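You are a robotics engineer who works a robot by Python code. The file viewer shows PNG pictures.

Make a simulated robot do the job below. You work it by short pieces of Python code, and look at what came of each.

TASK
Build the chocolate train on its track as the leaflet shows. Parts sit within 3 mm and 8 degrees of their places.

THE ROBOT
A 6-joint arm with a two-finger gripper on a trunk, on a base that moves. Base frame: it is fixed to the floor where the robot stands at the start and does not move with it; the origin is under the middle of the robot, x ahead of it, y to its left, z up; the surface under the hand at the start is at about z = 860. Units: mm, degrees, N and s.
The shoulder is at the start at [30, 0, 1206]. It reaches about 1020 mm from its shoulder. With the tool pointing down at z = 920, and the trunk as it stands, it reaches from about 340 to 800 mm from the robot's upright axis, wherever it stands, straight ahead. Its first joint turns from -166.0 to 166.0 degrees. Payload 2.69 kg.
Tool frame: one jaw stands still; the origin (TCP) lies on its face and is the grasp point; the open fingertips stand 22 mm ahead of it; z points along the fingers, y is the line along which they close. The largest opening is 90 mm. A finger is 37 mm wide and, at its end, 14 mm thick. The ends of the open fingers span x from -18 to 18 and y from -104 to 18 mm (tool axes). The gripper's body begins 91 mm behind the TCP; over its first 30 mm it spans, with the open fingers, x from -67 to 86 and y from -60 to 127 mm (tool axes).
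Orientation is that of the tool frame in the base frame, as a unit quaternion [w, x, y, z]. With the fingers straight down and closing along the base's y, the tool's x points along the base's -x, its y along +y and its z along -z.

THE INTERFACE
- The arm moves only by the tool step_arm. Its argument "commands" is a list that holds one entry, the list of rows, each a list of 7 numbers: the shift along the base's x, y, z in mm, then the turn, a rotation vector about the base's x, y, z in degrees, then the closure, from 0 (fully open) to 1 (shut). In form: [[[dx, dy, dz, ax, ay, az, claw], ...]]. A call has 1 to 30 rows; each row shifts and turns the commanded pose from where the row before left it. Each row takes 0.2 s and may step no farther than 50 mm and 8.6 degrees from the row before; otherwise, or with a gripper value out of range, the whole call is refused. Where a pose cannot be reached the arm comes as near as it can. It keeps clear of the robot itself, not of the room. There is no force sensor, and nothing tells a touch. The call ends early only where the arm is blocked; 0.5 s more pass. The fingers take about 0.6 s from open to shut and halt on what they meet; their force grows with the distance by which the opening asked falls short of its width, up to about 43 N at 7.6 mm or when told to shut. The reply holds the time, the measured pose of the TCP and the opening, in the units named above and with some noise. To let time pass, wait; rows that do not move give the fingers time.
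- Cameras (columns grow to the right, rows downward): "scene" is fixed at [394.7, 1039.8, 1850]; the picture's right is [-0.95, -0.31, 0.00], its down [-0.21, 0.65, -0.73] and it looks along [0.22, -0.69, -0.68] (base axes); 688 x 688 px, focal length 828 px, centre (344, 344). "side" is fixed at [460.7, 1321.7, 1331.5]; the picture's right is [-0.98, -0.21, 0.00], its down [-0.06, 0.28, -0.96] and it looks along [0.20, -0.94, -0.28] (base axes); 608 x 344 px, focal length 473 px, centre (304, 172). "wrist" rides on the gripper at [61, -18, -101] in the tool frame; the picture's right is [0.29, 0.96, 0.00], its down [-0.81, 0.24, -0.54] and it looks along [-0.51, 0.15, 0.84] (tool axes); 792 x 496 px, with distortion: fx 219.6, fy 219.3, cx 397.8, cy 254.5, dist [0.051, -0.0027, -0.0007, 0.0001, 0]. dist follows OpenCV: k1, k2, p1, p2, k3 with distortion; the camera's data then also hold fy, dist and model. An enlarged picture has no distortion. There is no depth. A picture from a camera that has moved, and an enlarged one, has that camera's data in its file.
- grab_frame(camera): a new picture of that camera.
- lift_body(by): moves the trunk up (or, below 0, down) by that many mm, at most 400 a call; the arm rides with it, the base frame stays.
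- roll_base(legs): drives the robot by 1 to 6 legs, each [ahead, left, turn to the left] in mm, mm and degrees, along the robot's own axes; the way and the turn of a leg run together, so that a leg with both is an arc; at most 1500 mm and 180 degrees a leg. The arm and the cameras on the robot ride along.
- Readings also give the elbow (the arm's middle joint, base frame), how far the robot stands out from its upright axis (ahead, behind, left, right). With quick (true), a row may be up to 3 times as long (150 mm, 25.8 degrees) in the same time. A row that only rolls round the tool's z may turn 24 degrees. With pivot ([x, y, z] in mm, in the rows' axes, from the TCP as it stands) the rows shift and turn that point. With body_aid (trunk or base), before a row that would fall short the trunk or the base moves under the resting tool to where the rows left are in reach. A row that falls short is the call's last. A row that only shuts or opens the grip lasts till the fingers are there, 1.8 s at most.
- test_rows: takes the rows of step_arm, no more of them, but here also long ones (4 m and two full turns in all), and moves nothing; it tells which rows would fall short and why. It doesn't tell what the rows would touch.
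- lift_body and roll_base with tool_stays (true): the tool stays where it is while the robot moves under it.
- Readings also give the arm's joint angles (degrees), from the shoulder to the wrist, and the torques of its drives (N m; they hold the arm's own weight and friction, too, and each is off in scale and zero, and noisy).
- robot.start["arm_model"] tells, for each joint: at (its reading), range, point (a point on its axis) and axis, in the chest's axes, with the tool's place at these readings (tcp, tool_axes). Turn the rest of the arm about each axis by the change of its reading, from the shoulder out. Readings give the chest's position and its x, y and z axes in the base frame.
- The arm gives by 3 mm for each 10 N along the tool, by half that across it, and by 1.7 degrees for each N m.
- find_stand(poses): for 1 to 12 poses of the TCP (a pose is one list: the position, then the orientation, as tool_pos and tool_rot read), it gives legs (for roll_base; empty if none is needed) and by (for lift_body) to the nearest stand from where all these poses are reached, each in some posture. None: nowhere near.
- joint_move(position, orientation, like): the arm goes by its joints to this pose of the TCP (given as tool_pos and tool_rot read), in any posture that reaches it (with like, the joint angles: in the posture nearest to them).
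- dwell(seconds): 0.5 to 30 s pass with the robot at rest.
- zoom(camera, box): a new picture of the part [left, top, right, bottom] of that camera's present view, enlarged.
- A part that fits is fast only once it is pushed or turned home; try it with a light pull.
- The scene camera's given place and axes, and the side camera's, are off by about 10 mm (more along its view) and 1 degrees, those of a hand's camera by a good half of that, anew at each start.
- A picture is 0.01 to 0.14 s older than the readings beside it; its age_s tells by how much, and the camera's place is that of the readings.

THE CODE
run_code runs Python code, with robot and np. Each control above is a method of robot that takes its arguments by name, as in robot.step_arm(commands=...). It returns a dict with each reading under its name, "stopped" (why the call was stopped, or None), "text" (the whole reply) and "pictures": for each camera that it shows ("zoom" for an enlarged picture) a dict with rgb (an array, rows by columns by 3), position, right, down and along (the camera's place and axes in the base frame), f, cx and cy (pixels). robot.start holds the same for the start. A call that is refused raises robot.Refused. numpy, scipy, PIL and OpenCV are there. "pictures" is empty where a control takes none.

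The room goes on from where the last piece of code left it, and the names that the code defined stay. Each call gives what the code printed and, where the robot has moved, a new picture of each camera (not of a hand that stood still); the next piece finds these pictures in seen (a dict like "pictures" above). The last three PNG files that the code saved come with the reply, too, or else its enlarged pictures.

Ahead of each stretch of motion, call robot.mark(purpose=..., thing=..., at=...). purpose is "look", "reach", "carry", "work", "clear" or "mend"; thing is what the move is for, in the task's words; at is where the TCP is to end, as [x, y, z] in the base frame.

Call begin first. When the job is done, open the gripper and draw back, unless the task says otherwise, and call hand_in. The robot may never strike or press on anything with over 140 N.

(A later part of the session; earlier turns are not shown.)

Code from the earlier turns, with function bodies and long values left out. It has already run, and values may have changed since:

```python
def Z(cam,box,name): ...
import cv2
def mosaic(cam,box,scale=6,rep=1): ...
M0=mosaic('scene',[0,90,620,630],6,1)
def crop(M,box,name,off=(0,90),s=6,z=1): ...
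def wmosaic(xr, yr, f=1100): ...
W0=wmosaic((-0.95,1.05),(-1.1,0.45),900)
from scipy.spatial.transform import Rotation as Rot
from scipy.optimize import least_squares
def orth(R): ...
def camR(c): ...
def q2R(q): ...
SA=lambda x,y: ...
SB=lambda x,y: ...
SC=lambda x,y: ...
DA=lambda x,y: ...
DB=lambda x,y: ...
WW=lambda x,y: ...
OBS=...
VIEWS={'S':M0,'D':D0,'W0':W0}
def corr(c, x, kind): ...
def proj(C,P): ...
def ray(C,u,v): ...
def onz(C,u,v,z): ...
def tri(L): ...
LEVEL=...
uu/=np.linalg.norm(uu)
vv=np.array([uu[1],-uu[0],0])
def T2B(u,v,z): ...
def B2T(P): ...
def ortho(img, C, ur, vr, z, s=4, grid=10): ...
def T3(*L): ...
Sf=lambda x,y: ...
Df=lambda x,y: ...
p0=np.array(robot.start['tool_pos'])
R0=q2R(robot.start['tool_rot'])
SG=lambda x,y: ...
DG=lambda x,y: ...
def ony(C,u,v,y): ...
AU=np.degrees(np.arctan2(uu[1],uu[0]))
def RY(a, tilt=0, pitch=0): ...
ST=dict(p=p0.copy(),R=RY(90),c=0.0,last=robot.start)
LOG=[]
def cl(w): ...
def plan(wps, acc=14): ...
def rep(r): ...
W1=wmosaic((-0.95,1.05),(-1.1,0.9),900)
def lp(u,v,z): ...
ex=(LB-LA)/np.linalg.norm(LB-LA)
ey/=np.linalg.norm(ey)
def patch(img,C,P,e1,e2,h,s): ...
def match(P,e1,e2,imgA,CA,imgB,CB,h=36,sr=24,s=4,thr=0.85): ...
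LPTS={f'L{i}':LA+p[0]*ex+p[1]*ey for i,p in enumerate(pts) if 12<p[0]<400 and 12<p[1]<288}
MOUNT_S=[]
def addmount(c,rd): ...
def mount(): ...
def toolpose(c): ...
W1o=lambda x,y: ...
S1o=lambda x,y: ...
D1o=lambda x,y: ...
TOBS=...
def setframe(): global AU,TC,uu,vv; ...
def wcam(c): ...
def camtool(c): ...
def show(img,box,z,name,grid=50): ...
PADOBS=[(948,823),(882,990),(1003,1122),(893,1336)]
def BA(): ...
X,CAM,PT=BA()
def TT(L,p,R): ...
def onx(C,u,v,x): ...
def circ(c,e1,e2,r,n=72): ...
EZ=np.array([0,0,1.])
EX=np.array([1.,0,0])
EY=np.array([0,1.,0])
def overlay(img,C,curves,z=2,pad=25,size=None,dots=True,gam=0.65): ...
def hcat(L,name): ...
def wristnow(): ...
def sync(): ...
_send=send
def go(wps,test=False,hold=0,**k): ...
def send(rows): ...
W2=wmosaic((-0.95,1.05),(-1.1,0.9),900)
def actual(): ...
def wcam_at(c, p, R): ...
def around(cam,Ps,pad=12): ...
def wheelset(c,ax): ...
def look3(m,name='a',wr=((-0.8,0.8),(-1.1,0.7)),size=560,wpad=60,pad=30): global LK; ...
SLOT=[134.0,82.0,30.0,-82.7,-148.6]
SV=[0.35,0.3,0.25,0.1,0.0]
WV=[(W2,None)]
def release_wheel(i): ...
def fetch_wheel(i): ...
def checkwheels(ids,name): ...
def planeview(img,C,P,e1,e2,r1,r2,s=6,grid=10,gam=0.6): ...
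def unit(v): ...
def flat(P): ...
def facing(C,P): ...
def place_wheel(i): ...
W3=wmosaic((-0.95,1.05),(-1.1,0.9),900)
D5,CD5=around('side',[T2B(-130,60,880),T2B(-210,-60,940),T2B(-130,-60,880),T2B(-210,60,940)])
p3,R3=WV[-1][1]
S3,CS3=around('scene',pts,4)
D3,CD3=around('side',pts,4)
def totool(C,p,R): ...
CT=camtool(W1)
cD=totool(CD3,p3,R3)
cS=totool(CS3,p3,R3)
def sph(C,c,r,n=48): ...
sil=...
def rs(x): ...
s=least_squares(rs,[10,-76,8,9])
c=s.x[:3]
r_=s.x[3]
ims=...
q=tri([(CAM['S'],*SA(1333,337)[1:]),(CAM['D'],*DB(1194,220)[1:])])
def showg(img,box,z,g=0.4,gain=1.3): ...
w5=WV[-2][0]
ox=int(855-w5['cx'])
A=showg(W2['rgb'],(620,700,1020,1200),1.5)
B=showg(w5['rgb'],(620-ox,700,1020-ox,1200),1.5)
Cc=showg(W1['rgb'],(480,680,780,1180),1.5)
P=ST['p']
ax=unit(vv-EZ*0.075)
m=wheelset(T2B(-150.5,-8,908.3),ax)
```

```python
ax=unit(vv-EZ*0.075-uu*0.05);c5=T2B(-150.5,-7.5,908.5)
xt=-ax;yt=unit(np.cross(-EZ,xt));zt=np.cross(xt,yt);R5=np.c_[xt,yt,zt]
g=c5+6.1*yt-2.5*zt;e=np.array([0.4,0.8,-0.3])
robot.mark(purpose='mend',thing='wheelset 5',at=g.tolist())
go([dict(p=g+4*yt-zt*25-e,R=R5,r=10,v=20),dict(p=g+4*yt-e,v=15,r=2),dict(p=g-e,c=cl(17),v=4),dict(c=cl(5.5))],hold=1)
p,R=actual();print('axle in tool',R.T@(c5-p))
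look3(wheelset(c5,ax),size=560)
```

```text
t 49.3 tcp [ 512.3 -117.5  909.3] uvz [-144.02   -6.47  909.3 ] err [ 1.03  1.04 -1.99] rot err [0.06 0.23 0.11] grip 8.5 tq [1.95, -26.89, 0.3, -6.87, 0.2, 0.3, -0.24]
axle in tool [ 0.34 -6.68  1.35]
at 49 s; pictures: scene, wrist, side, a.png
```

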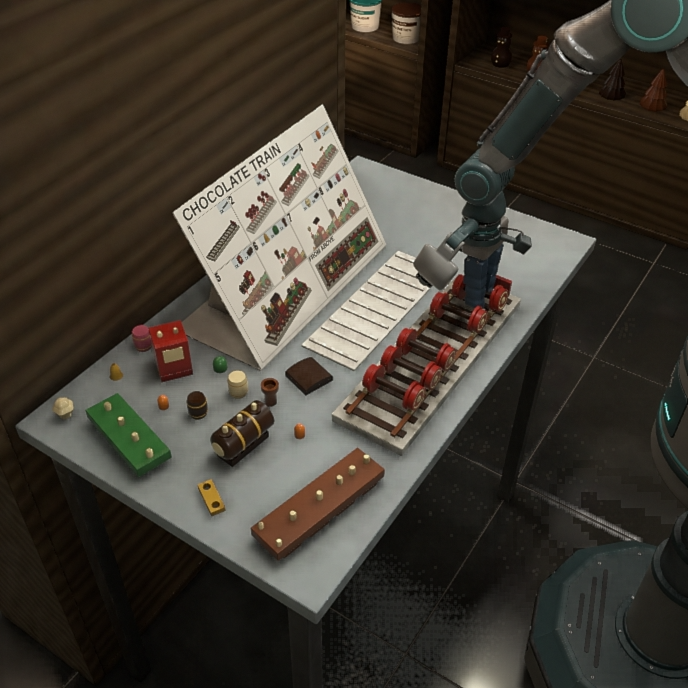

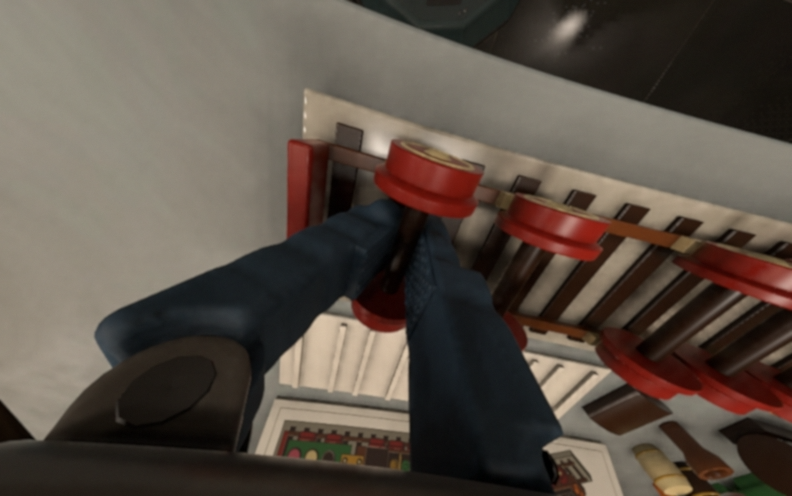

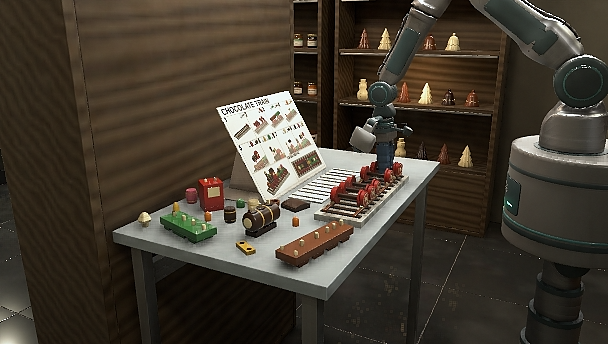

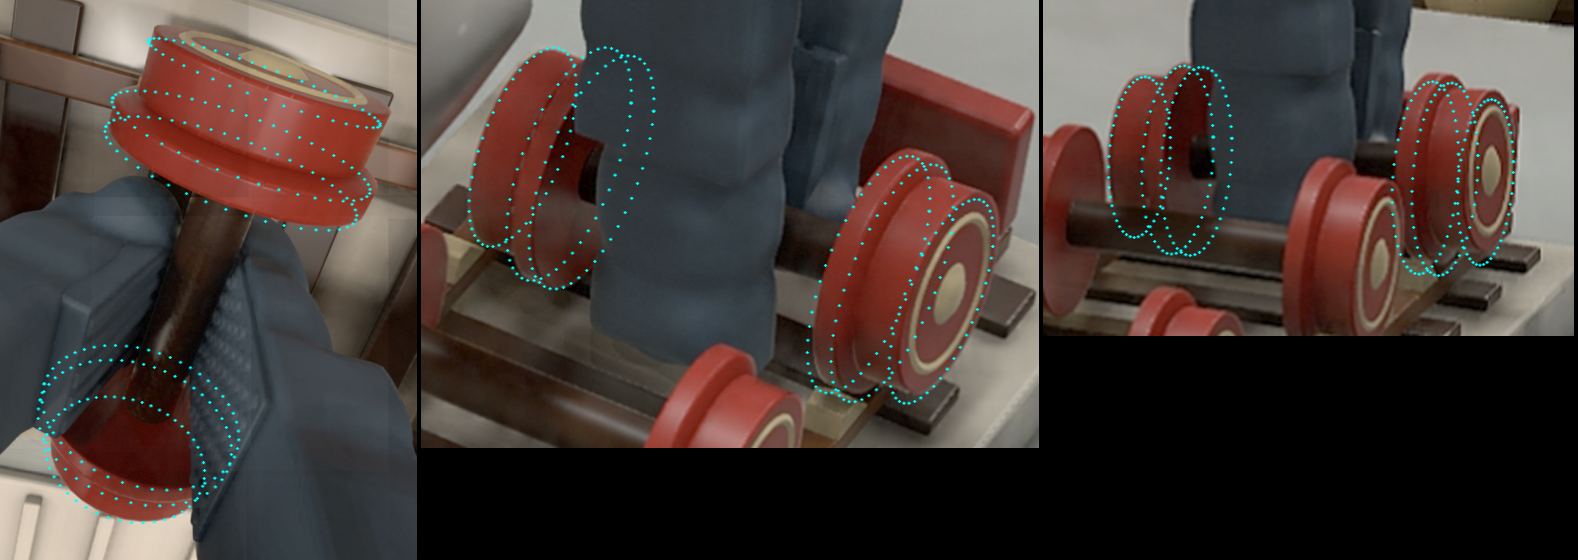

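```python
robot.mark(purpose='mend',thing='wheelset 5',at=T2B(-142.6,0,909).tolist())
e=np.array([0.3,0.6,-1.0])
go([dict(p=ST['p']+EZ*13,v=8,r=5),dict(p=T2B(-142.6,0,921)-e,R=RY(AU),v=8)])
p,R=actual();print(B2T(p))
look3(wheelset(p+R@np.array([0.3,-6,0.5]),vv),size=620)
```

```text
t 51.0 tcp [ 519.5 -118.   919.4] uvz [-142.61    0.61  919.4 ] err [ 0.89  0.43 -2.6 ] rot err [ 0.02  0.11 -0.08] grip 8.5 tq [1.87, -27.07, 0.66, -6.24, 0.16, 0.03, -0.17]
[-142.78    0.73  920.08]
at 51 s; pictures: scene, wrist, side, a.png
```

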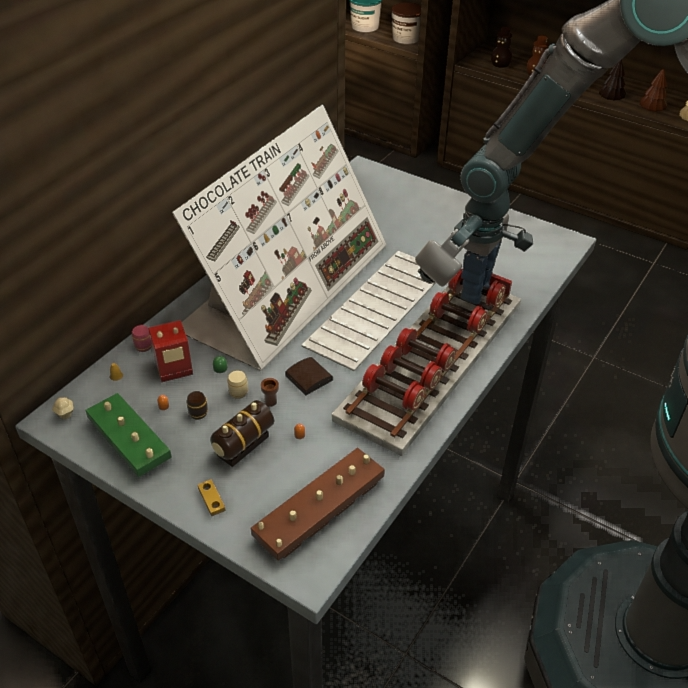

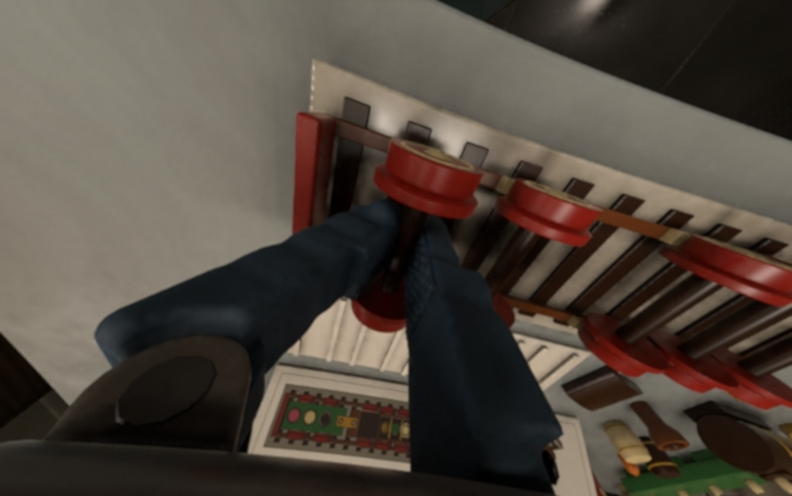

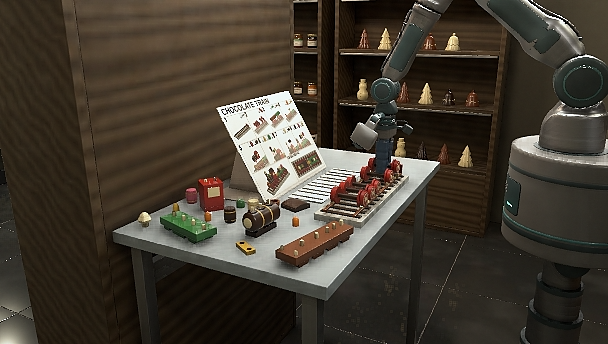

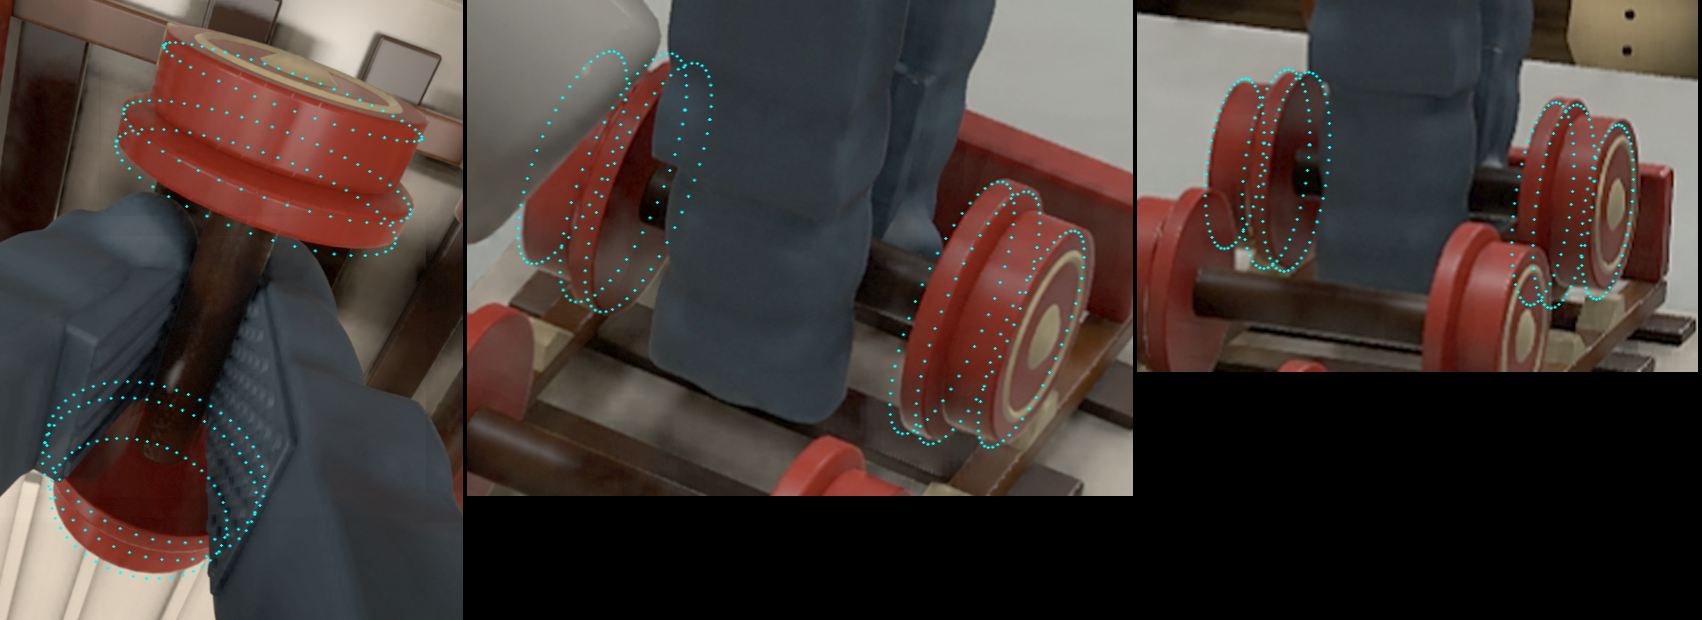

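```python
P=ST['p']+vv*0.6
go([dict(p=P-EZ*5,v=6,r=3),dict(p=P-EZ*12,v=5)])
p,R=actual();print(B2T(p))
look3(wheelset(T2B(SLOT[4],0,908),vv),size=560)
```

```text
t 51.9 tcp [ 520.  -116.8  908.6] uvz [-141.32    0.78  908.6 ] err [ 0.81  1.79 -1.4 ] rot err [ 0.02  0.11 -0.08] grip 8.5 tq [1.2, -27.61, 0.57, -6.13, 0.04, 0.07, -0.13]
[-141.68    1.66  908.45]
at 52 s; pictures: scene, wrist, side, a.png
```

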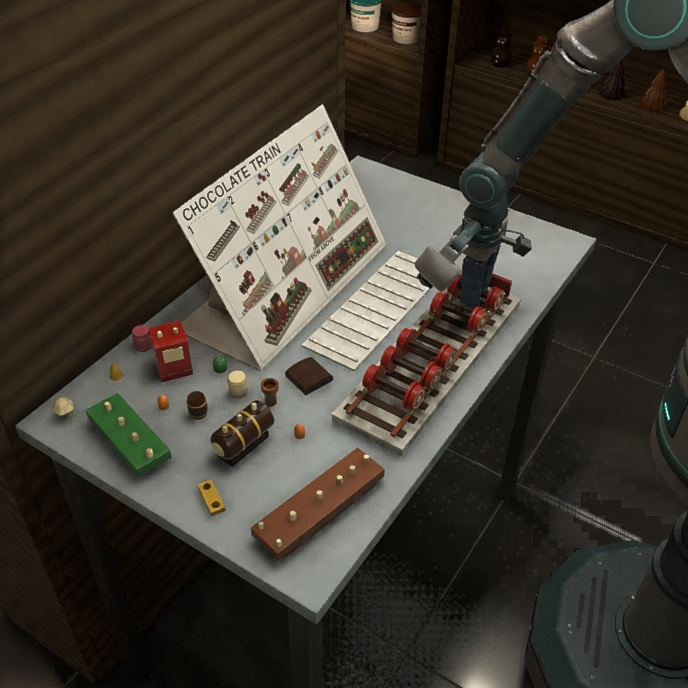

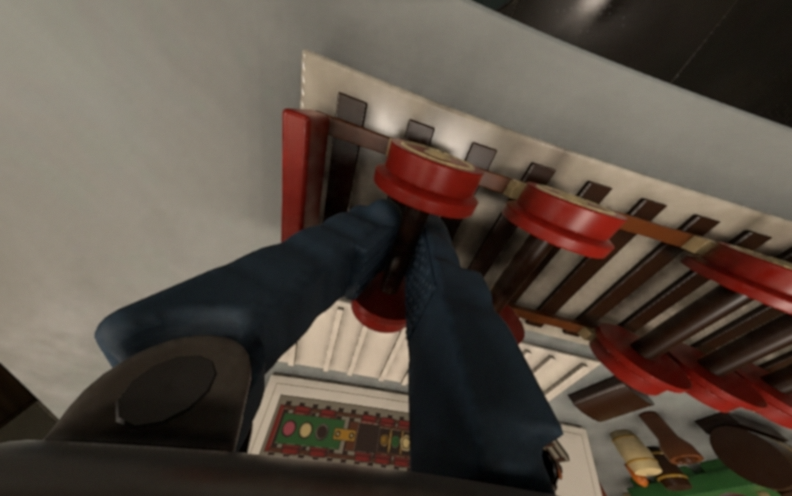

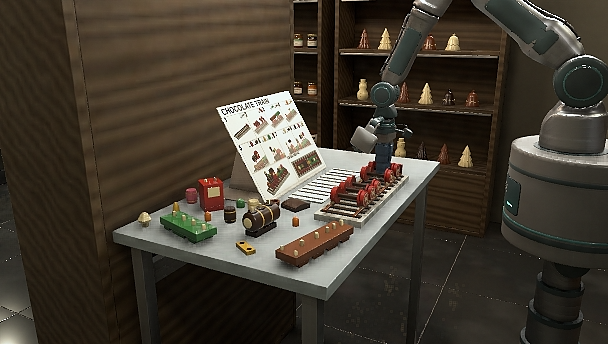

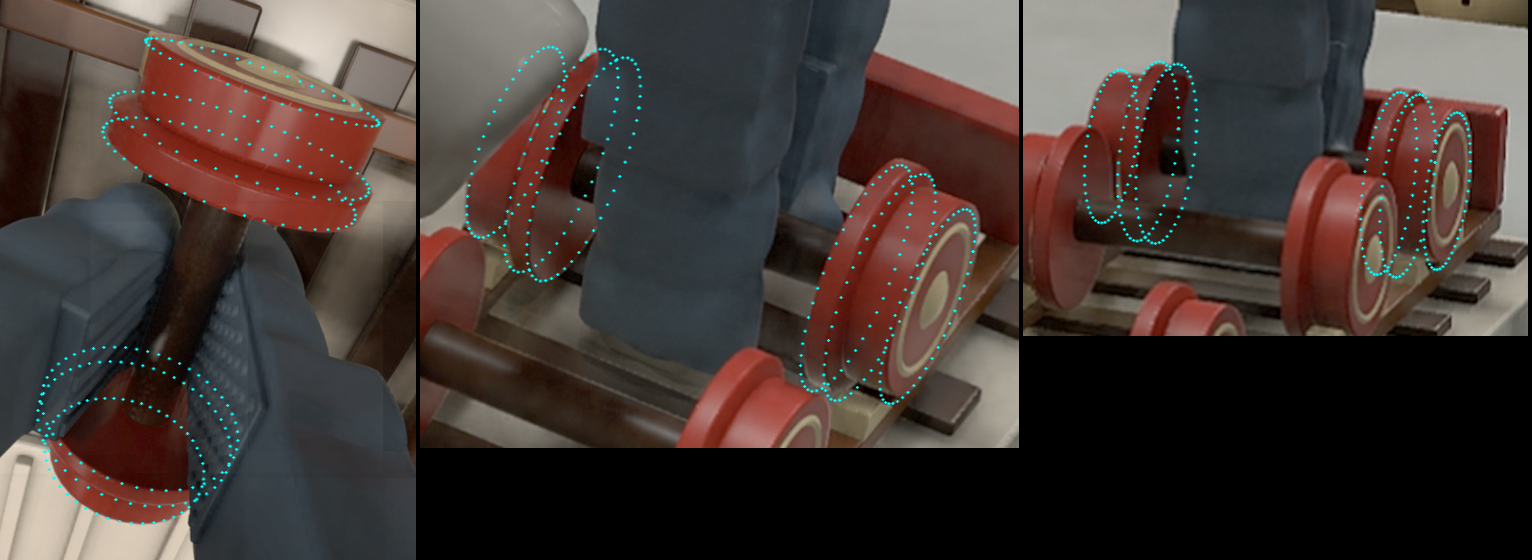

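```python
def posed(Wv,pose):
    p,R=pose;mp,mR=mount();d=dict(Wv);Rc=mR@R.T;d.update(position=p+R@mp,right=Rc[0],down=Rc[1],along=Rc[2]);return d
print('mount',mount()[0],len(MOUNT_S),np.std([m[0] for m in MOUNT_S],0))
def addview(k,Wv,pose):
    VIEWS[k]=posed(Wv,pose);CAM[k]=corr(VIEWS[k],X[12:18],0);c=0
    for n in LPTS:
        if n in OBS:
            mm=match(PT[n],ex,ey,M0['rgb'],CAM['S'],Wv['rgb'],CAM[k],sr=16,thr=0.88)
            if mm: OBS[n].append((k,*mm[0]));c+=1
    print(k,c)
for i in (1,2,3,5): addview(f'W{i+10}',*WV[i])
VIEWS['W3']=posed(W3,(p3,R3));CAM['W3']=corr(VIEWS['W3'],X[12:18],0)
def pegm(top,r=5,h=11.6,rt=3.4): return [circ(top,EX,EY,rt,16),circ(top-EZ*1.6,EX,EY,r,20),circ(top-EZ*h,EX,EY,r,20)]
L=[overlay(W3['rgb'],CAM['W3'],pegm(PT[n]+EZ*0.7),size=300,pad=15) for n in ['B2','B4','B5']]+[overlay(W3['rgb'],CAM['W3'],pegm(PT['B7']+EZ*0.7,4,8.8,2.4),size=300,pad=15)]
hcat(L,'a')
print([(n,proj(CAM['W3'],PT[n]+EZ*0.7)) for n in ['B2','B4','B5','B7']])
```

```text
mount [  60.39  -18.35 -101.77] 26 [0.91 0.8  0.94]
W11 1
W12 2
W13 1
W15 2
[('B2', array([ 66.57, 637.81])), ('B4', array([533.7 , 772.86])), ('B5', array([849.61, 862.35])), ('B7', array([1143.  ,  821.67]))]
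at 52 s; pictures: a.png
```

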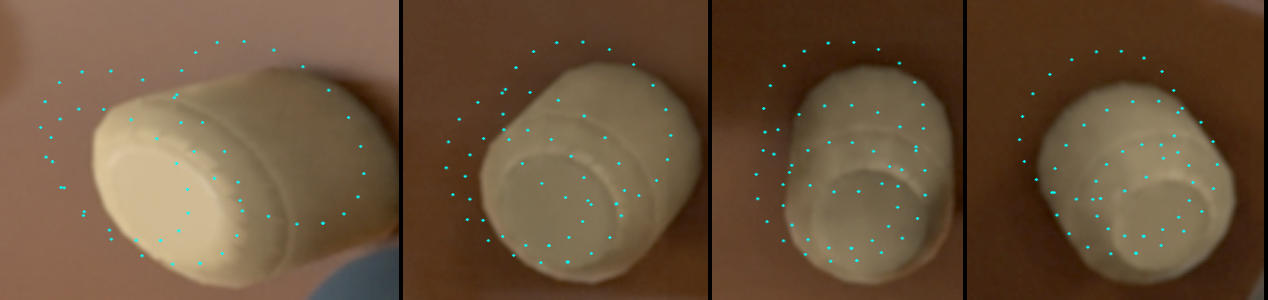

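```python
from scipy import ndimage as ndi
def rev(base,prof,ax=EZ,n=40):
    e1=unit(np.cross(ax,[0.31,0.9,0.02]));e2=np.cross(ax,e1)
    C=[circ(np.asarray(base)+ax*h,e1,e2,max(r,0.01),n) for r,h in prof]
    return [np.vstack([C[i],C[i+1]]) for i in range(len(C)-1)]
def contour(C,solids,step=1.5):
    P=[proj(C,s) for s in solids];A=np.vstack(P);o=A.min(0)-5;k=min(4,1500/(A.max(0)-o).max());sz=((A.max(0)+5-o)*k).astype(int)
    m=np.zeros((sz[1],sz[0]),np.uint8)
    for p in P: cv2.fillConvexPoly(m,cv2.convexHull(np.round((p-o)*k*16).astype(np.int32)),255,cv2.LINE_8,4)
    c=max(cv2.findContours(m,cv2.RETR_EXTERNAL,cv2.CHAIN_APPROX_NONE)[0],key=len)[:,0].astype(float)
    c=ndi.gaussian_filter1d(c,3,axis=0,mode='wrap');t=np.roll(c,-2,0)-np.roll(c,2,0);t/=np.linalg.norm(t,axis=1)[:,None]+1e-9;nr=np.c_[t[:,1],-t[:,0]]
    if ((c-c.mean(0))*nr).sum()<0: nr=-nr
    s=max(1,int(len(c)/160));ys,xs=np.nonzero(cv2.erode(m,np.ones((9,9),np.uint8)))
    return c[::s]/k+o,nr[::s],(np.c_[xs,ys][::max(1,len(xs)//400)])/k+o
def feat(img):
    f=cv2.GaussianBlur(img.astype(np.float32),(0,0),0.8)+6;l=np.log(f);m=l.mean(2,keepdims=True)
    return np.concatenate([(l-m)*1.0,m*0.6],2)
def samp(F,p):
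    sh=p.shape[:-1];p=p.reshape(-1,2).astype(np.float32);n=len(p);w=1000;pad=(-n)%w;p=np.vstack([p,np.zeros((pad,2),np.float32)]).reshape(-1,w,2)
    return cv2.remap(F,p[...,0],p[...,1],cv2.INTER_LINEAR,borderMode=cv2.BORDER_REPLICATE).reshape(-1,F.shape[2])[:n].reshape(*sh,-1)
def silfit(img,C,solids,sr=14,d=1.5,keep=None,col=None):
    c,nr,inn=contour(C,solids)
    if keep is not None: k=keep(c,nr);c=c[k];nr=nr[k]
    l,t=np.maximum(c.min(0)-sr-12,0).astype(int);r,b=(c.max(0)+sr+12).astype(int);F=feat(img[t:b,l:r]);c0=c-[l,t]
    oc=np.median(samp(F,inn-[l,t]),0) if col is None else col
    def sc(S):
        p=c0[None]+S[:,None];a=samp(F,p-nr*d);b_=samp(F,p+nr*d)
        w=np.exp(-(np.linalg.norm(a[...,:3]-oc[:3],axis=2)/0.45)**2)
        return (np.tanh(np.linalg.norm(a-b_,axis=2)/0.45)*w).mean(1)
    g=np.arange(-sr,sr+0.1,1.);S=np.stack(np.meshgrid(g,g),-1).reshape(-1,2);v=sc(S);s0=S[v.argmax()]
    g=np.arange(-1,1.01,0.2);S=s0+np.stack(np.meshgrid(g,g),-1).reshape(-1,2);v=sc(S)
    return S[v.argmax()],v.max()
PEG=lambda r,h:[(r,-h),(r,-1.6),(r-1.6,0)]
PEGS={**{n:PEG(5,11.6) for n in ['B1','B2','B3','B4','B5','G1','G2','G3','G4']},'B6':PEG(4,8.8),'B7':PEG(4,8.8),'O1':PEG(4,9.6),'O2':PEG(4,9.6),'O3':PEG(4,9.6),'C1':PEG(4,7.5),'C2':PEG(4,7.5)}
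for n,pr in PEGS.items():
    top=PT[n]+EZ*0.7;o=[];txt=''
    ks=[k for k,_,_ in OBS[n] if k!='W1']+(['W3'] if n in('B2','B4','B5','B7') else [])+(['W1'] if n in('G1','G2') else [])
    for k in ks:
        s_,v=silfit(VIEWS[k]['rgb'],CAM[k],rev(top,pr),sr=20 if k=='W3' else 6);txt+=f' {k}{np.round(s_,1).tolist()}{v:.2f}'
        if v>0.3: o.append((k,*(proj(CAM[k],top)+s_)))
    print(n,txt)
    if len(o)>1: OBS[n]=o
for k in ['W11','W12','W13','W15']:
    c=0
    for n in LPTS:
        if n in OBS:
            OBS[n]=[o for o in OBS[n] if o[0]!=k]
            mm=match(PT[n],ex,ey,M0['rgb'],CAM['S'],VIEWS[k]['rgb'],CAM[k],h=24,sr=18,thr=0.8)
            if mm: OBS[n].append((k,*mm[0]));c+=1
    print(k,c)
```

```text
B1  S[-0.2, 2.0]0.53 D[-0.0, -0.8]0.52 W0[1.0, 2.0]0.83
B2  S[-0.6, 3.4]0.58 D[-0.4, -0.6]0.63 W0[2.0, 2.2]0.84 W3[18.8, 10.2]0.39
B3  S[-0.4, 3.4]0.59 D[-0.2, -0.8]0.63 W0[2.0, 2.4]0.84
B4  S[-0.2, 4.2]0.60 D[0.2, -0.8]0.58 W0[2.4, 2.6]0.84 W3[11.8, 7.8]0.77
B5  S[-1.6, 4.6]0.59 D[-0.8, -0.6]0.54 W0[2.4, 3.2]0.85 W3[10.4, 8.6]0.67
G1  S[-2.4, 1.4]0.75 D[-0.8, -0.4]0.69 W1[1.8, 2.6]0.61
G2  S[-2.6, 1.0]0.74 D[-1.0, -0.4]0.65 W1[1.2, 2.8]0.63
G3  S[-2.2, 1.4]0.74 D[-0.8, -0.6]0.65
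G4  S[-3.2, 2.4]0.75 D[-1.4, -0.6]0.67
B6  S[-1.0, 3.8]0.68 D[-0.0, -0.6]0.52 W0[1.6, 2.6]0.77
B7  S[-0.6, 3.6]0.59 D[-0.2, -1.2]0.60 W0[1.6, 2.8]0.77 W3[5.8, 9.6]0.88
O1  S[-0.6, 1.0]0.83 D[-0.2, -1.0]0.49
O2  S[-0.4, 2.6]0.82 D[0.2, -0.6]0.55
O3  S[-0.6, 1.8]0.80 D[-0.4, -0.4]0.53
C1  S[-0.6, 0.8]0.87 D[0.2, -0.6]0.86
C2  S[-1.6, 1.4]0.85 D[-0.2, -0.2]0.86
W11 1
W12 2
W13 1
W15 2
at 52 s; pictures: none, as the robot has not moved
```

```python
def tom(k,C,u,v): return (k,u-C['cx']+CAM[k]['cx'],v-C['cy']+CAM[k]['cy'])
TOBS+=[('W3',1,tom('D',CD3,86.5,37)),('W3',1,tom('S',CS3,83,212)),('W3',-1,tom('D',CD3,47,26)),('W3',-1,tom('S',CS3,28,165))]
VIEWS['W0']=posed(W0,((toolpose(W0)[0]+p0)/2,orth(toolpose(W0)[1]+R0)))
VIEWS['W1']=posed(W1,((toolpose(W1)[0]+np.array(LOG[0][2]['tool_pos']))/2,orth(toolpose(W1)[1]+q2R(LOG[0][2]['tool_rot']))))
MFIX=mount()
def mount(): return MFIX
def BA(verbose=True):
    names=list(OBS);wk=[k for k in VIEWS if k[0]=='W'];nw=len(wk)
    TP={k:toolpose(VIEWS[k]) for k in wk};mp,mR=mount()
    def cams(x):
        C={'S':corr(VIEWS['S'],x[:6],0),'D':corr(VIEWS['D'],x[6:12],0)};T={}
        for i,k in enumerate(wk):
            e=x[21+6*i:27+6*i];p=TP[k][0]+e[3:];R=Rot.from_rotvec(np.radians(e[:3])).as_matrix()@TP[k][1];T[k]=(p,R)
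            C[k]=corr(posed(VIEWS[k],(p,R)),x[12:18],0)
        return C,T
    n0=21+6*nw;xi=np.zeros(n0);xi[:21]=X[:21]
    C,_=cams(xi);P0=np.array([tri([(C[k],u,v) for k,u,v in OBS[n]]) for n in names])
    idx={k:np.array([(i,u,v) for i,n in enumerate(names) for kk,u,v in OBS[n] if kk==k]) for k in VIEWS}
    sg={k:np.array([0.7 if (names[int(i)][0]=='L' or names[int(i)] in PEGS) else 1.5 for i in idx[k][:,0]])*(1 if k[0]!='W' else 1.7) for k in VIEWS if len(idx[k])}
    def res(x,CT=None):
        C,T=CT or cams(x);Pa=x[n0:].reshape(-1,3);P=dict(zip(names,Pa));r=[]
        for k in sg: r.append(((proj(C[k],Pa[idx[k][:,0].astype(int)])-idx[k][:,1:])/sg[k][:,None]).ravel())
        for w,sx,(k,u,v) in TOBS: r.append((proj(C[k],T[w][0]+T[w][1]@(x[18:21]*[sx,1,1]))-[u,v])/1.0)
        for g in LEVEL:
            z=np.array([P[n][2] for n in g]); r.append((z-z.mean())/0.2)
        Cw=totool(C['W1'],*T['W1']);q=np.array([ony(Cw,*uv,0) for uv in PADOBS])
        r.append(np.array([(q[0,0]+q[1,0])/1.5,(q[2,0]+q[3,0])/1.5,((q[0,2]+q[1,2])/2-21.3)/3]))
        r.append(x[:18]/np.array([.7,.7,.7,7,7,12]*2+[.4,.4,.4,4,4,5]))
        r.append(x[21:n0]/np.array([.09,.09,.09,.45,.45,.45]*nw))
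        return np.concatenate(r)
    x=np.r_[xi,P0.ravel()]
    for it in range(6):
        CT=cams(x);f=res(x,CT);J=np.empty((len(f),len(x)))
        for i in range(len(x)): e=x.copy();e[i]+=1e-4;J[:,i]=(res(e,CT if i>=n0 else None)-f)/1e-4
        w=1/np.sqrt(1+(f/2)**2);dx=-np.linalg.solve(J.T@(J*w[:,None]),J.T@(f*w));x=x+dx
        if np.abs(dx).max()<0.02: break
    cov=np.linalg.inv(J.T@J)
    print('rms',np.sqrt(np.mean(f**2)),'max',np.abs(f).max(),'\n',x[:18].reshape(3,6),'screw',x[18:21],'\nsd',np.sqrt(np.diag(cov))[12:21])
    if verbose: print(dict(zip(wk,np.round(x[21:n0].reshape(-1,6),2).tolist())))
    return x[:21],cams(x)[0],dict(zip(names,x[n0:].reshape(-1,3)))
old=dict(PT);X,CAM,PT=BA();setframe()
for n in ['T1','T3','H1','B4','B5','G2','K1','C1','O2']: print(n,B2T(PT[n]),PT[n]-old[n])
Ct=camtool(VIEWS['W1']);print(Ct['p'],[ony(Ct,*uv,0) for uv in PADOBS])
```

```text
rms 0.2787824722345777 max 2.102886498609678 
 [[-0.09 -0.36  0.44 -0.21  0.29  0.95]
 [ 0.31 -0.02 -0.24 -2.98  0.17  5.  ]
 [-0.17  0.72  0.61 -6.88  0.1   0.45]] screw [  8.8   21.06 -83.54] 
sd [0.09 0.09 0.08 0.28 1.29 2.06 0.11 0.43 2.4 ]
{'W0': [-0.0, -0.05, -0.01, -0.06, 0.31, 0.28], 'W1': [0.08, -0.02, -0.0, 0.01, -0.6, -0.13], 'W11': [0.01, 0.01, 0.02, 0.0, 0.13, -0.05], 'W12': [-0.01, -0.0, 0.03, 0.13, 0.32, 0.04], 'W13': [0.0, 0.02, 0.01, -0.11, 0.17, -0.26], 'W15': [-0.03, 0.01, -0.0, 0.1, -0.18, -0.01], 'W3': [-0.07, 0.07, -0.02, -0.1, -0.21, 0.15]}
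TC [555.86  19.2  878.57] 74.61459880538364
T1 [213.91  64.17 878.56] [ 0.2  -0.45  0.76]
T3 [-213.81  -64.24  878.57] [-1.28 -0.73  0.75]
H1 [ 61.33 104.5  888.79] [-0.34 -0.79  0.98]
B4 [363.39 -14.9  900.81] [0.71 1.06 1.63]
B5 [412.17  -4.07 900.8 ] [1.11 1.17 1.62]
G2 [417.7  315.64 900.82] [ 1.01 -0.95  1.59]
K1 [426.41 141.31 869.17] [ 1.29 -1.38  0.07]
C1 [272.26 361.3  945.55] [-0.17 -0.84  2.02]
O2 [332.38 149.99 931.99] [0.34 0.19 1.68]
[  58.09  -24.84 -101.44] [array([15.11,  0.  , 20.04]), array([-15.67,   0.  ,  21.96]), array([ 14.85,   0.  , -44.53]), array([-14.14,   0.  , -44.43])]
at 52 s; pictures: none, as the robot has not moved
```

```python
def actual():
    p,R=toolpose(wristnow());r=ST['last']
    return (p+np.array(r['tool_pos']))/2,orth(R+q2R(r['tool_rot']))
def send(rows): return _send(rows)
bu=unit(flat((PT['B6']+PT['B7'])/2+PT['B5']-PT['B1']-PT['B2']));bv=np.array([bu[1],-bu[0],0]);AB=np.degrees(np.arctan2(bu[1],bu[0]))
ZD=PT['B4'][2]-11.6
RB=RY(AB,-4);con=flat(PT['B5'])+bu*5+EZ*(ZD+9.9);gB=con-RB@np.array([0,0,22-9.9+0.8])
print(AB,ZD,gB)
release_wheel(4)
robot.mark(purpose='reach',thing='brown chassis',at=gB.tolist())
P=ST['p'];e=np.array([0.8,1.2,-0.8])
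go([dict(p=P+uu*2+EZ*3,v=6,r=2),dict(p=P+uu*2+EZ*80,r=30),dict(p=gB+bu*4+EZ*80-e,R=RB,c=cl(68),r=35),dict(p=gB+bu*4+EZ*16-e,v=25)])
p,R=actual();print('off',p-(gB+bu*4+EZ*16))
def pegs_check(names,img,C):
    o={}
    for n in names:
        s_,v=silfit(img,C,rev(PT[n],PEGS[n]),sr=14);q=proj(C,PT[n])+s_;o[n]=(onz(C,*q,PT[n][2])-PT[n]).round(2).tolist(),round(float(v),2)
    return o
Wv=wmosaic((-0.95,0.8),(-0.9,0.3),900);print(pegs_check(['B2','B4','B5'],Wv['rgb'],wcam_at(Wv,p,R)))
SLOT=[134.3,82.2,30.1,-82.9,-148.9]
def checkwheels(ids,name):
    m=sum([wheelset(T2B(SLOT[i],SV[i],908.8),vv) for i in ids],[]);S,CS=around('scene',np.vstack(m));D,CD=around('side',np.vstack(m))
    hcat([overlay(S,CS,m,size=420),overlay(D,CD,m,size=420)],name)
checkwheels([3,4],'b')
```

```text
62.080071945823896 889.2124316586676 [663.2  421.31 911.98]
t 52.7 tcp [ 519.6 -116.7  908.5] uvz [-140.65    1.1   908.5 ] err [ 0.41  1.89 -1.5 ] rot err [ 0.03  0.23 -0.08] grip 21.8 tq [1.47, -26.32, 0.73, -6.71, 0.05, 0.17, -0.21]
t 57.0 tcp [664.5 427.1 927.3] uvz [422.11  -3.47 927.3 ] err [ 0.22  3.46 -1.48] rot err [-0.28  0.23  0.24] grip 68.0 tq [2.01, -36.07, 0.54, -10.8, 0.13, -0.07, -0.22]
off [-0.48  2.95 -1.16]
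{'B2': ([-0.21, 0.39, 0.0], 0.29), 'B4': ([-0.22, 0.27, 0.0], 0.77), 'B5': ([-0.32, -0.03, 0.0], 0.73)}
at 57 s; pictures: scene, wrist, side, b.png
```

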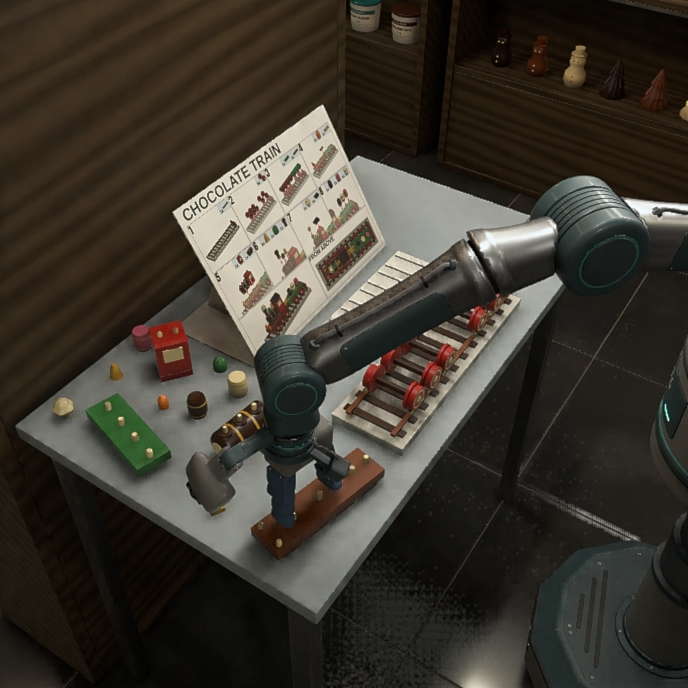

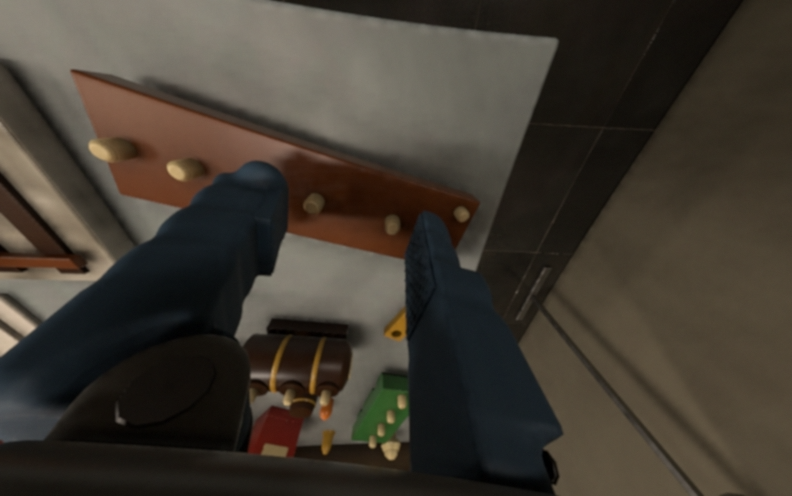

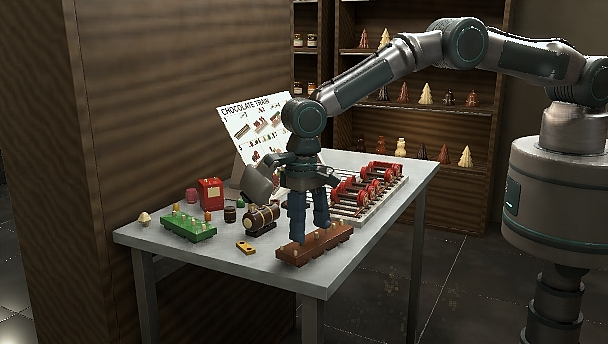

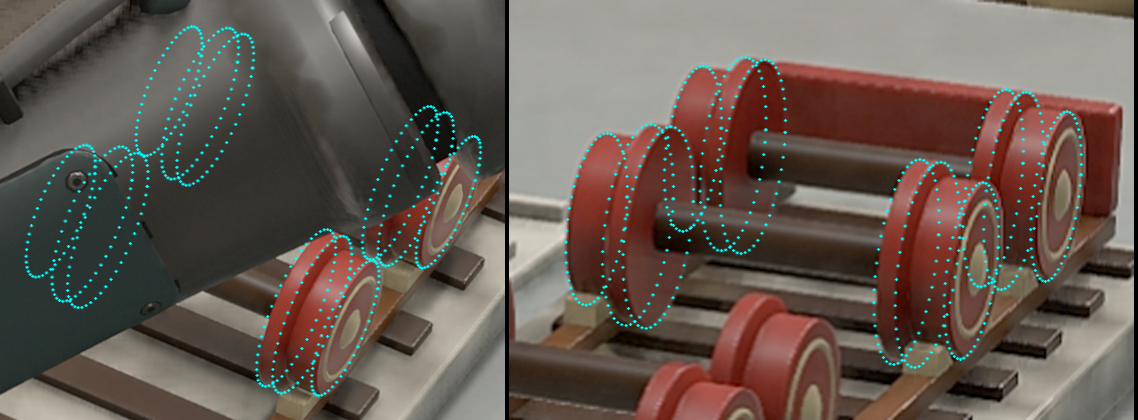

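```python
def resync():
    p,R=actual();ST['p']=p;return p,R
p,R=resync()
go([dict(p=gB+bu*3.5+EZ*7,v=8,r=3),dict(p=gB+bu*3.0,v=5,r=1.5),dict(p=gB+bu*0.3,c=cl(64),v=3)])
p,R=actual();print('off',(p-gB)@np.c_[bu,bv,EZ])
pts=[p+R@np.array(x) for x in [(20,20,30),(-20,20,30),(20,-90,30),(-20,-90,30),(0,0,-20),(0,-70,-20)]]
D,CD=around('side',pts,2);Wv=wmosaic((-0.8,0.3),(-0.6,0.3),900)
hcat([show(Wv['rgb'],(0,0,990,810),0.7,None,100),show(D,(0,0,D.shape[1],D.shape[0]),3,None)],'a')
```

```text
t 59.3 tcp [663.4 418.6 912.7] uvz [413.62  -2.27 912.7 ] err [ 0.05 -2.97  0.72] rot err [-0.23 -0.02  0.37] grip 64.1 tq [1.76, -35.44, 0.6, -10.57, 0.04, 0.12, -0.21]
off [-1.58  1.5   0.31]
at 59 s; pictures: scene, wrist, side, a.png
```

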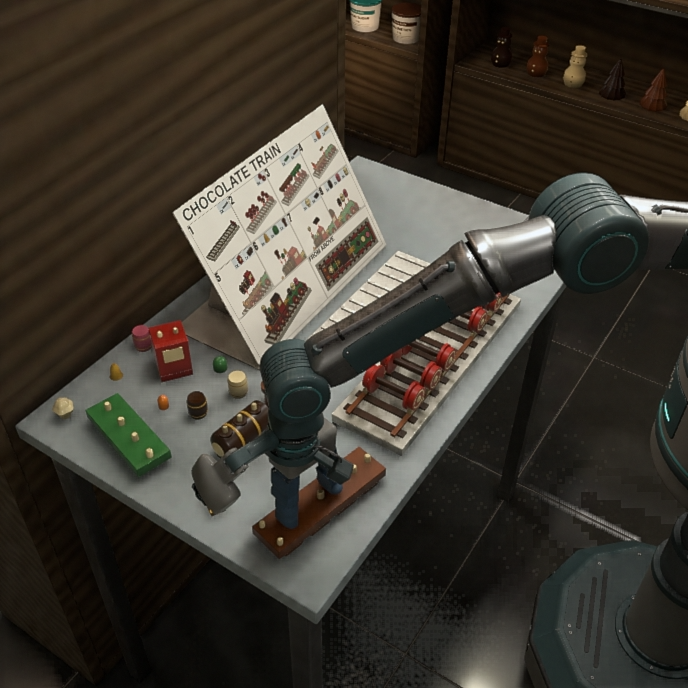

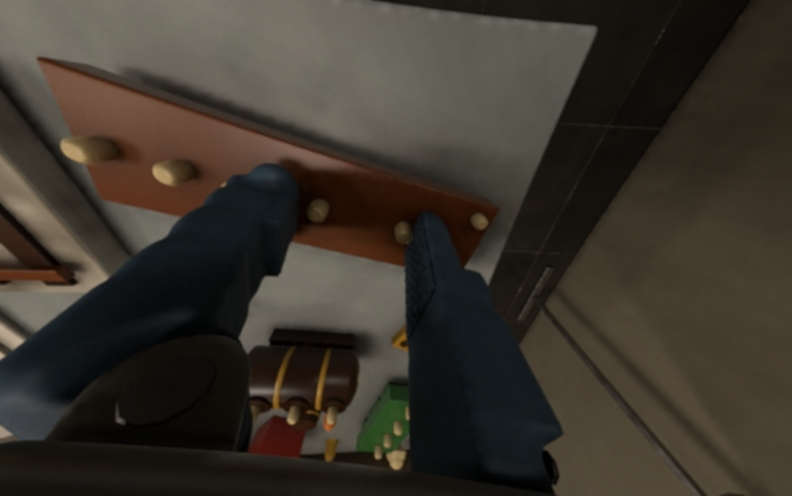

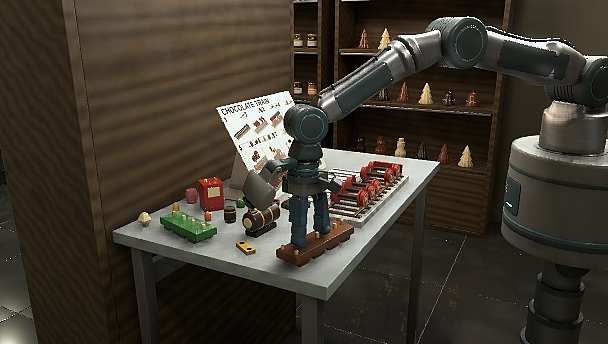

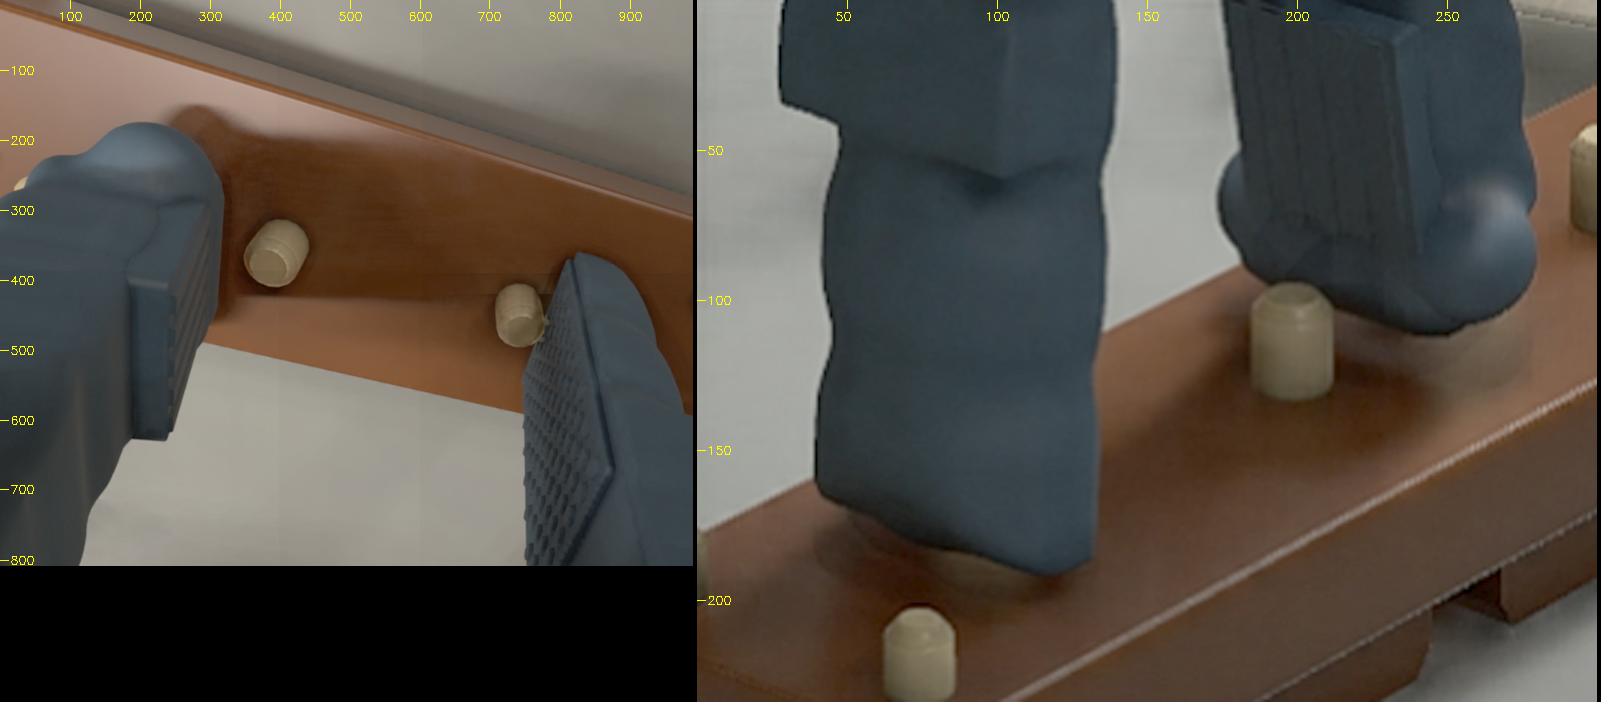

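```python
r=send([[0,0,0,0,0,0,cl(54)]]*2);w0=r['grip_width']
robot.mark(purpose='carry',thing='brown chassis',at=T2B(137,0,955).tolist())
go([dict(p=ST['p']+EZ*14,v=7)])
p,R=actual()
def measure_pegs(guess,views,sr=16,thr=0.33):
    # guess: name->top centre; returns triangulated tops
    out={}
    for n,top in guess.items():
        L=[];txt=''
        for k,(img,C) in views.items():
            q=proj(C,top)
            if not(30<q[0]<img.shape[1]-30 and 30<q[1]<img.shape[0]-30): continue
            s_,v=silfit(img,C,rev(top,PEGS[n]),sr=sr);txt+=f' {k}{np.round(s_,1).tolist()}{v:.2f}'
            if v>thr: L.append((C,*(q+s_)))
        if len(L)>1:
            out[n]=tri(L);txt+=f' -> {B2T(out[n])} res {max(np.linalg.norm(proj(C,out[n])-[u,v]) for C,u,v in L):.1f}'
        print(n,txt)
    return out
def views3(pts,wr=((-1.3,0.9),(-0.9,0.4)),pad=10):
    p,R=actual();Wv=wmosaic(*wr,900);V=dict(W=(Wv['rgb'],wcam_at(Wv,p,R)),S=around('scene',pts,pad),D=around('side',pts,pad));global LASTV;LASTV=(V,Wv,(p,R));return V
guess={n:PT[n]-bu*2+EZ*13.5 for n in ['B1','B2','B4','B6','B7']}
V=views3(list(guess.values()));mp_=measure_pegs(guess,V)
```

```text
t 60.3 tcp [663.6 418.9 913. ] uvz [413.96  -2.16 913.  ] err [ 0.25 -2.67  1.02] rot err [-0.34  0.    0.37] grip 58.9 tq [1.6, -35.88, 0.72, -11.34, 0.1, 0.02, -0.17]
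t 61.4 tcp [663.2 418.2 925.8] uvz [413.18  -2.36 925.8 ] err [-0.15 -3.37 -0.18] rot err [-0.23 -0.02  0.23] grip 58.9 tq [1.58, -36.89, 0.63, -12.19, 0.15, 0.1, -0.21]
B1  S[3.0, 0.4]0.45 D[1.6, 0.8]0.59 -> [269.16 -36.18 913.76] res 0.1
B2  W[-2.0, -8.6]0.44 S[3.4, -0.0]0.27 D[2.0, 0.4]0.54 -> [298.49 -30.4  914.42] res 0.3
B4  W[-2.6, -6.6]0.75 S[3.0, -0.4]0.84 D[1.4, 0.6]0.78 -> [361.   -15.86 914.02] res 1.9
B6  W[5.6, -15.8]0.12 S[2.6, -2.4]0.79 D[1.4, -0.0]0.55 -> [445.86  23.32 910.86] res 0.1
B7  W[-5.0, -4.4]0.88 S[2.4, -2.2]0.90 D[1.0, -0.4]0.87 -> [454.53 -14.14 911.18] res 2.4
at 61 s; pictures: scene, wrist, side, 499_zoom.png, 500_zoom.png, 502_zoom.png
```

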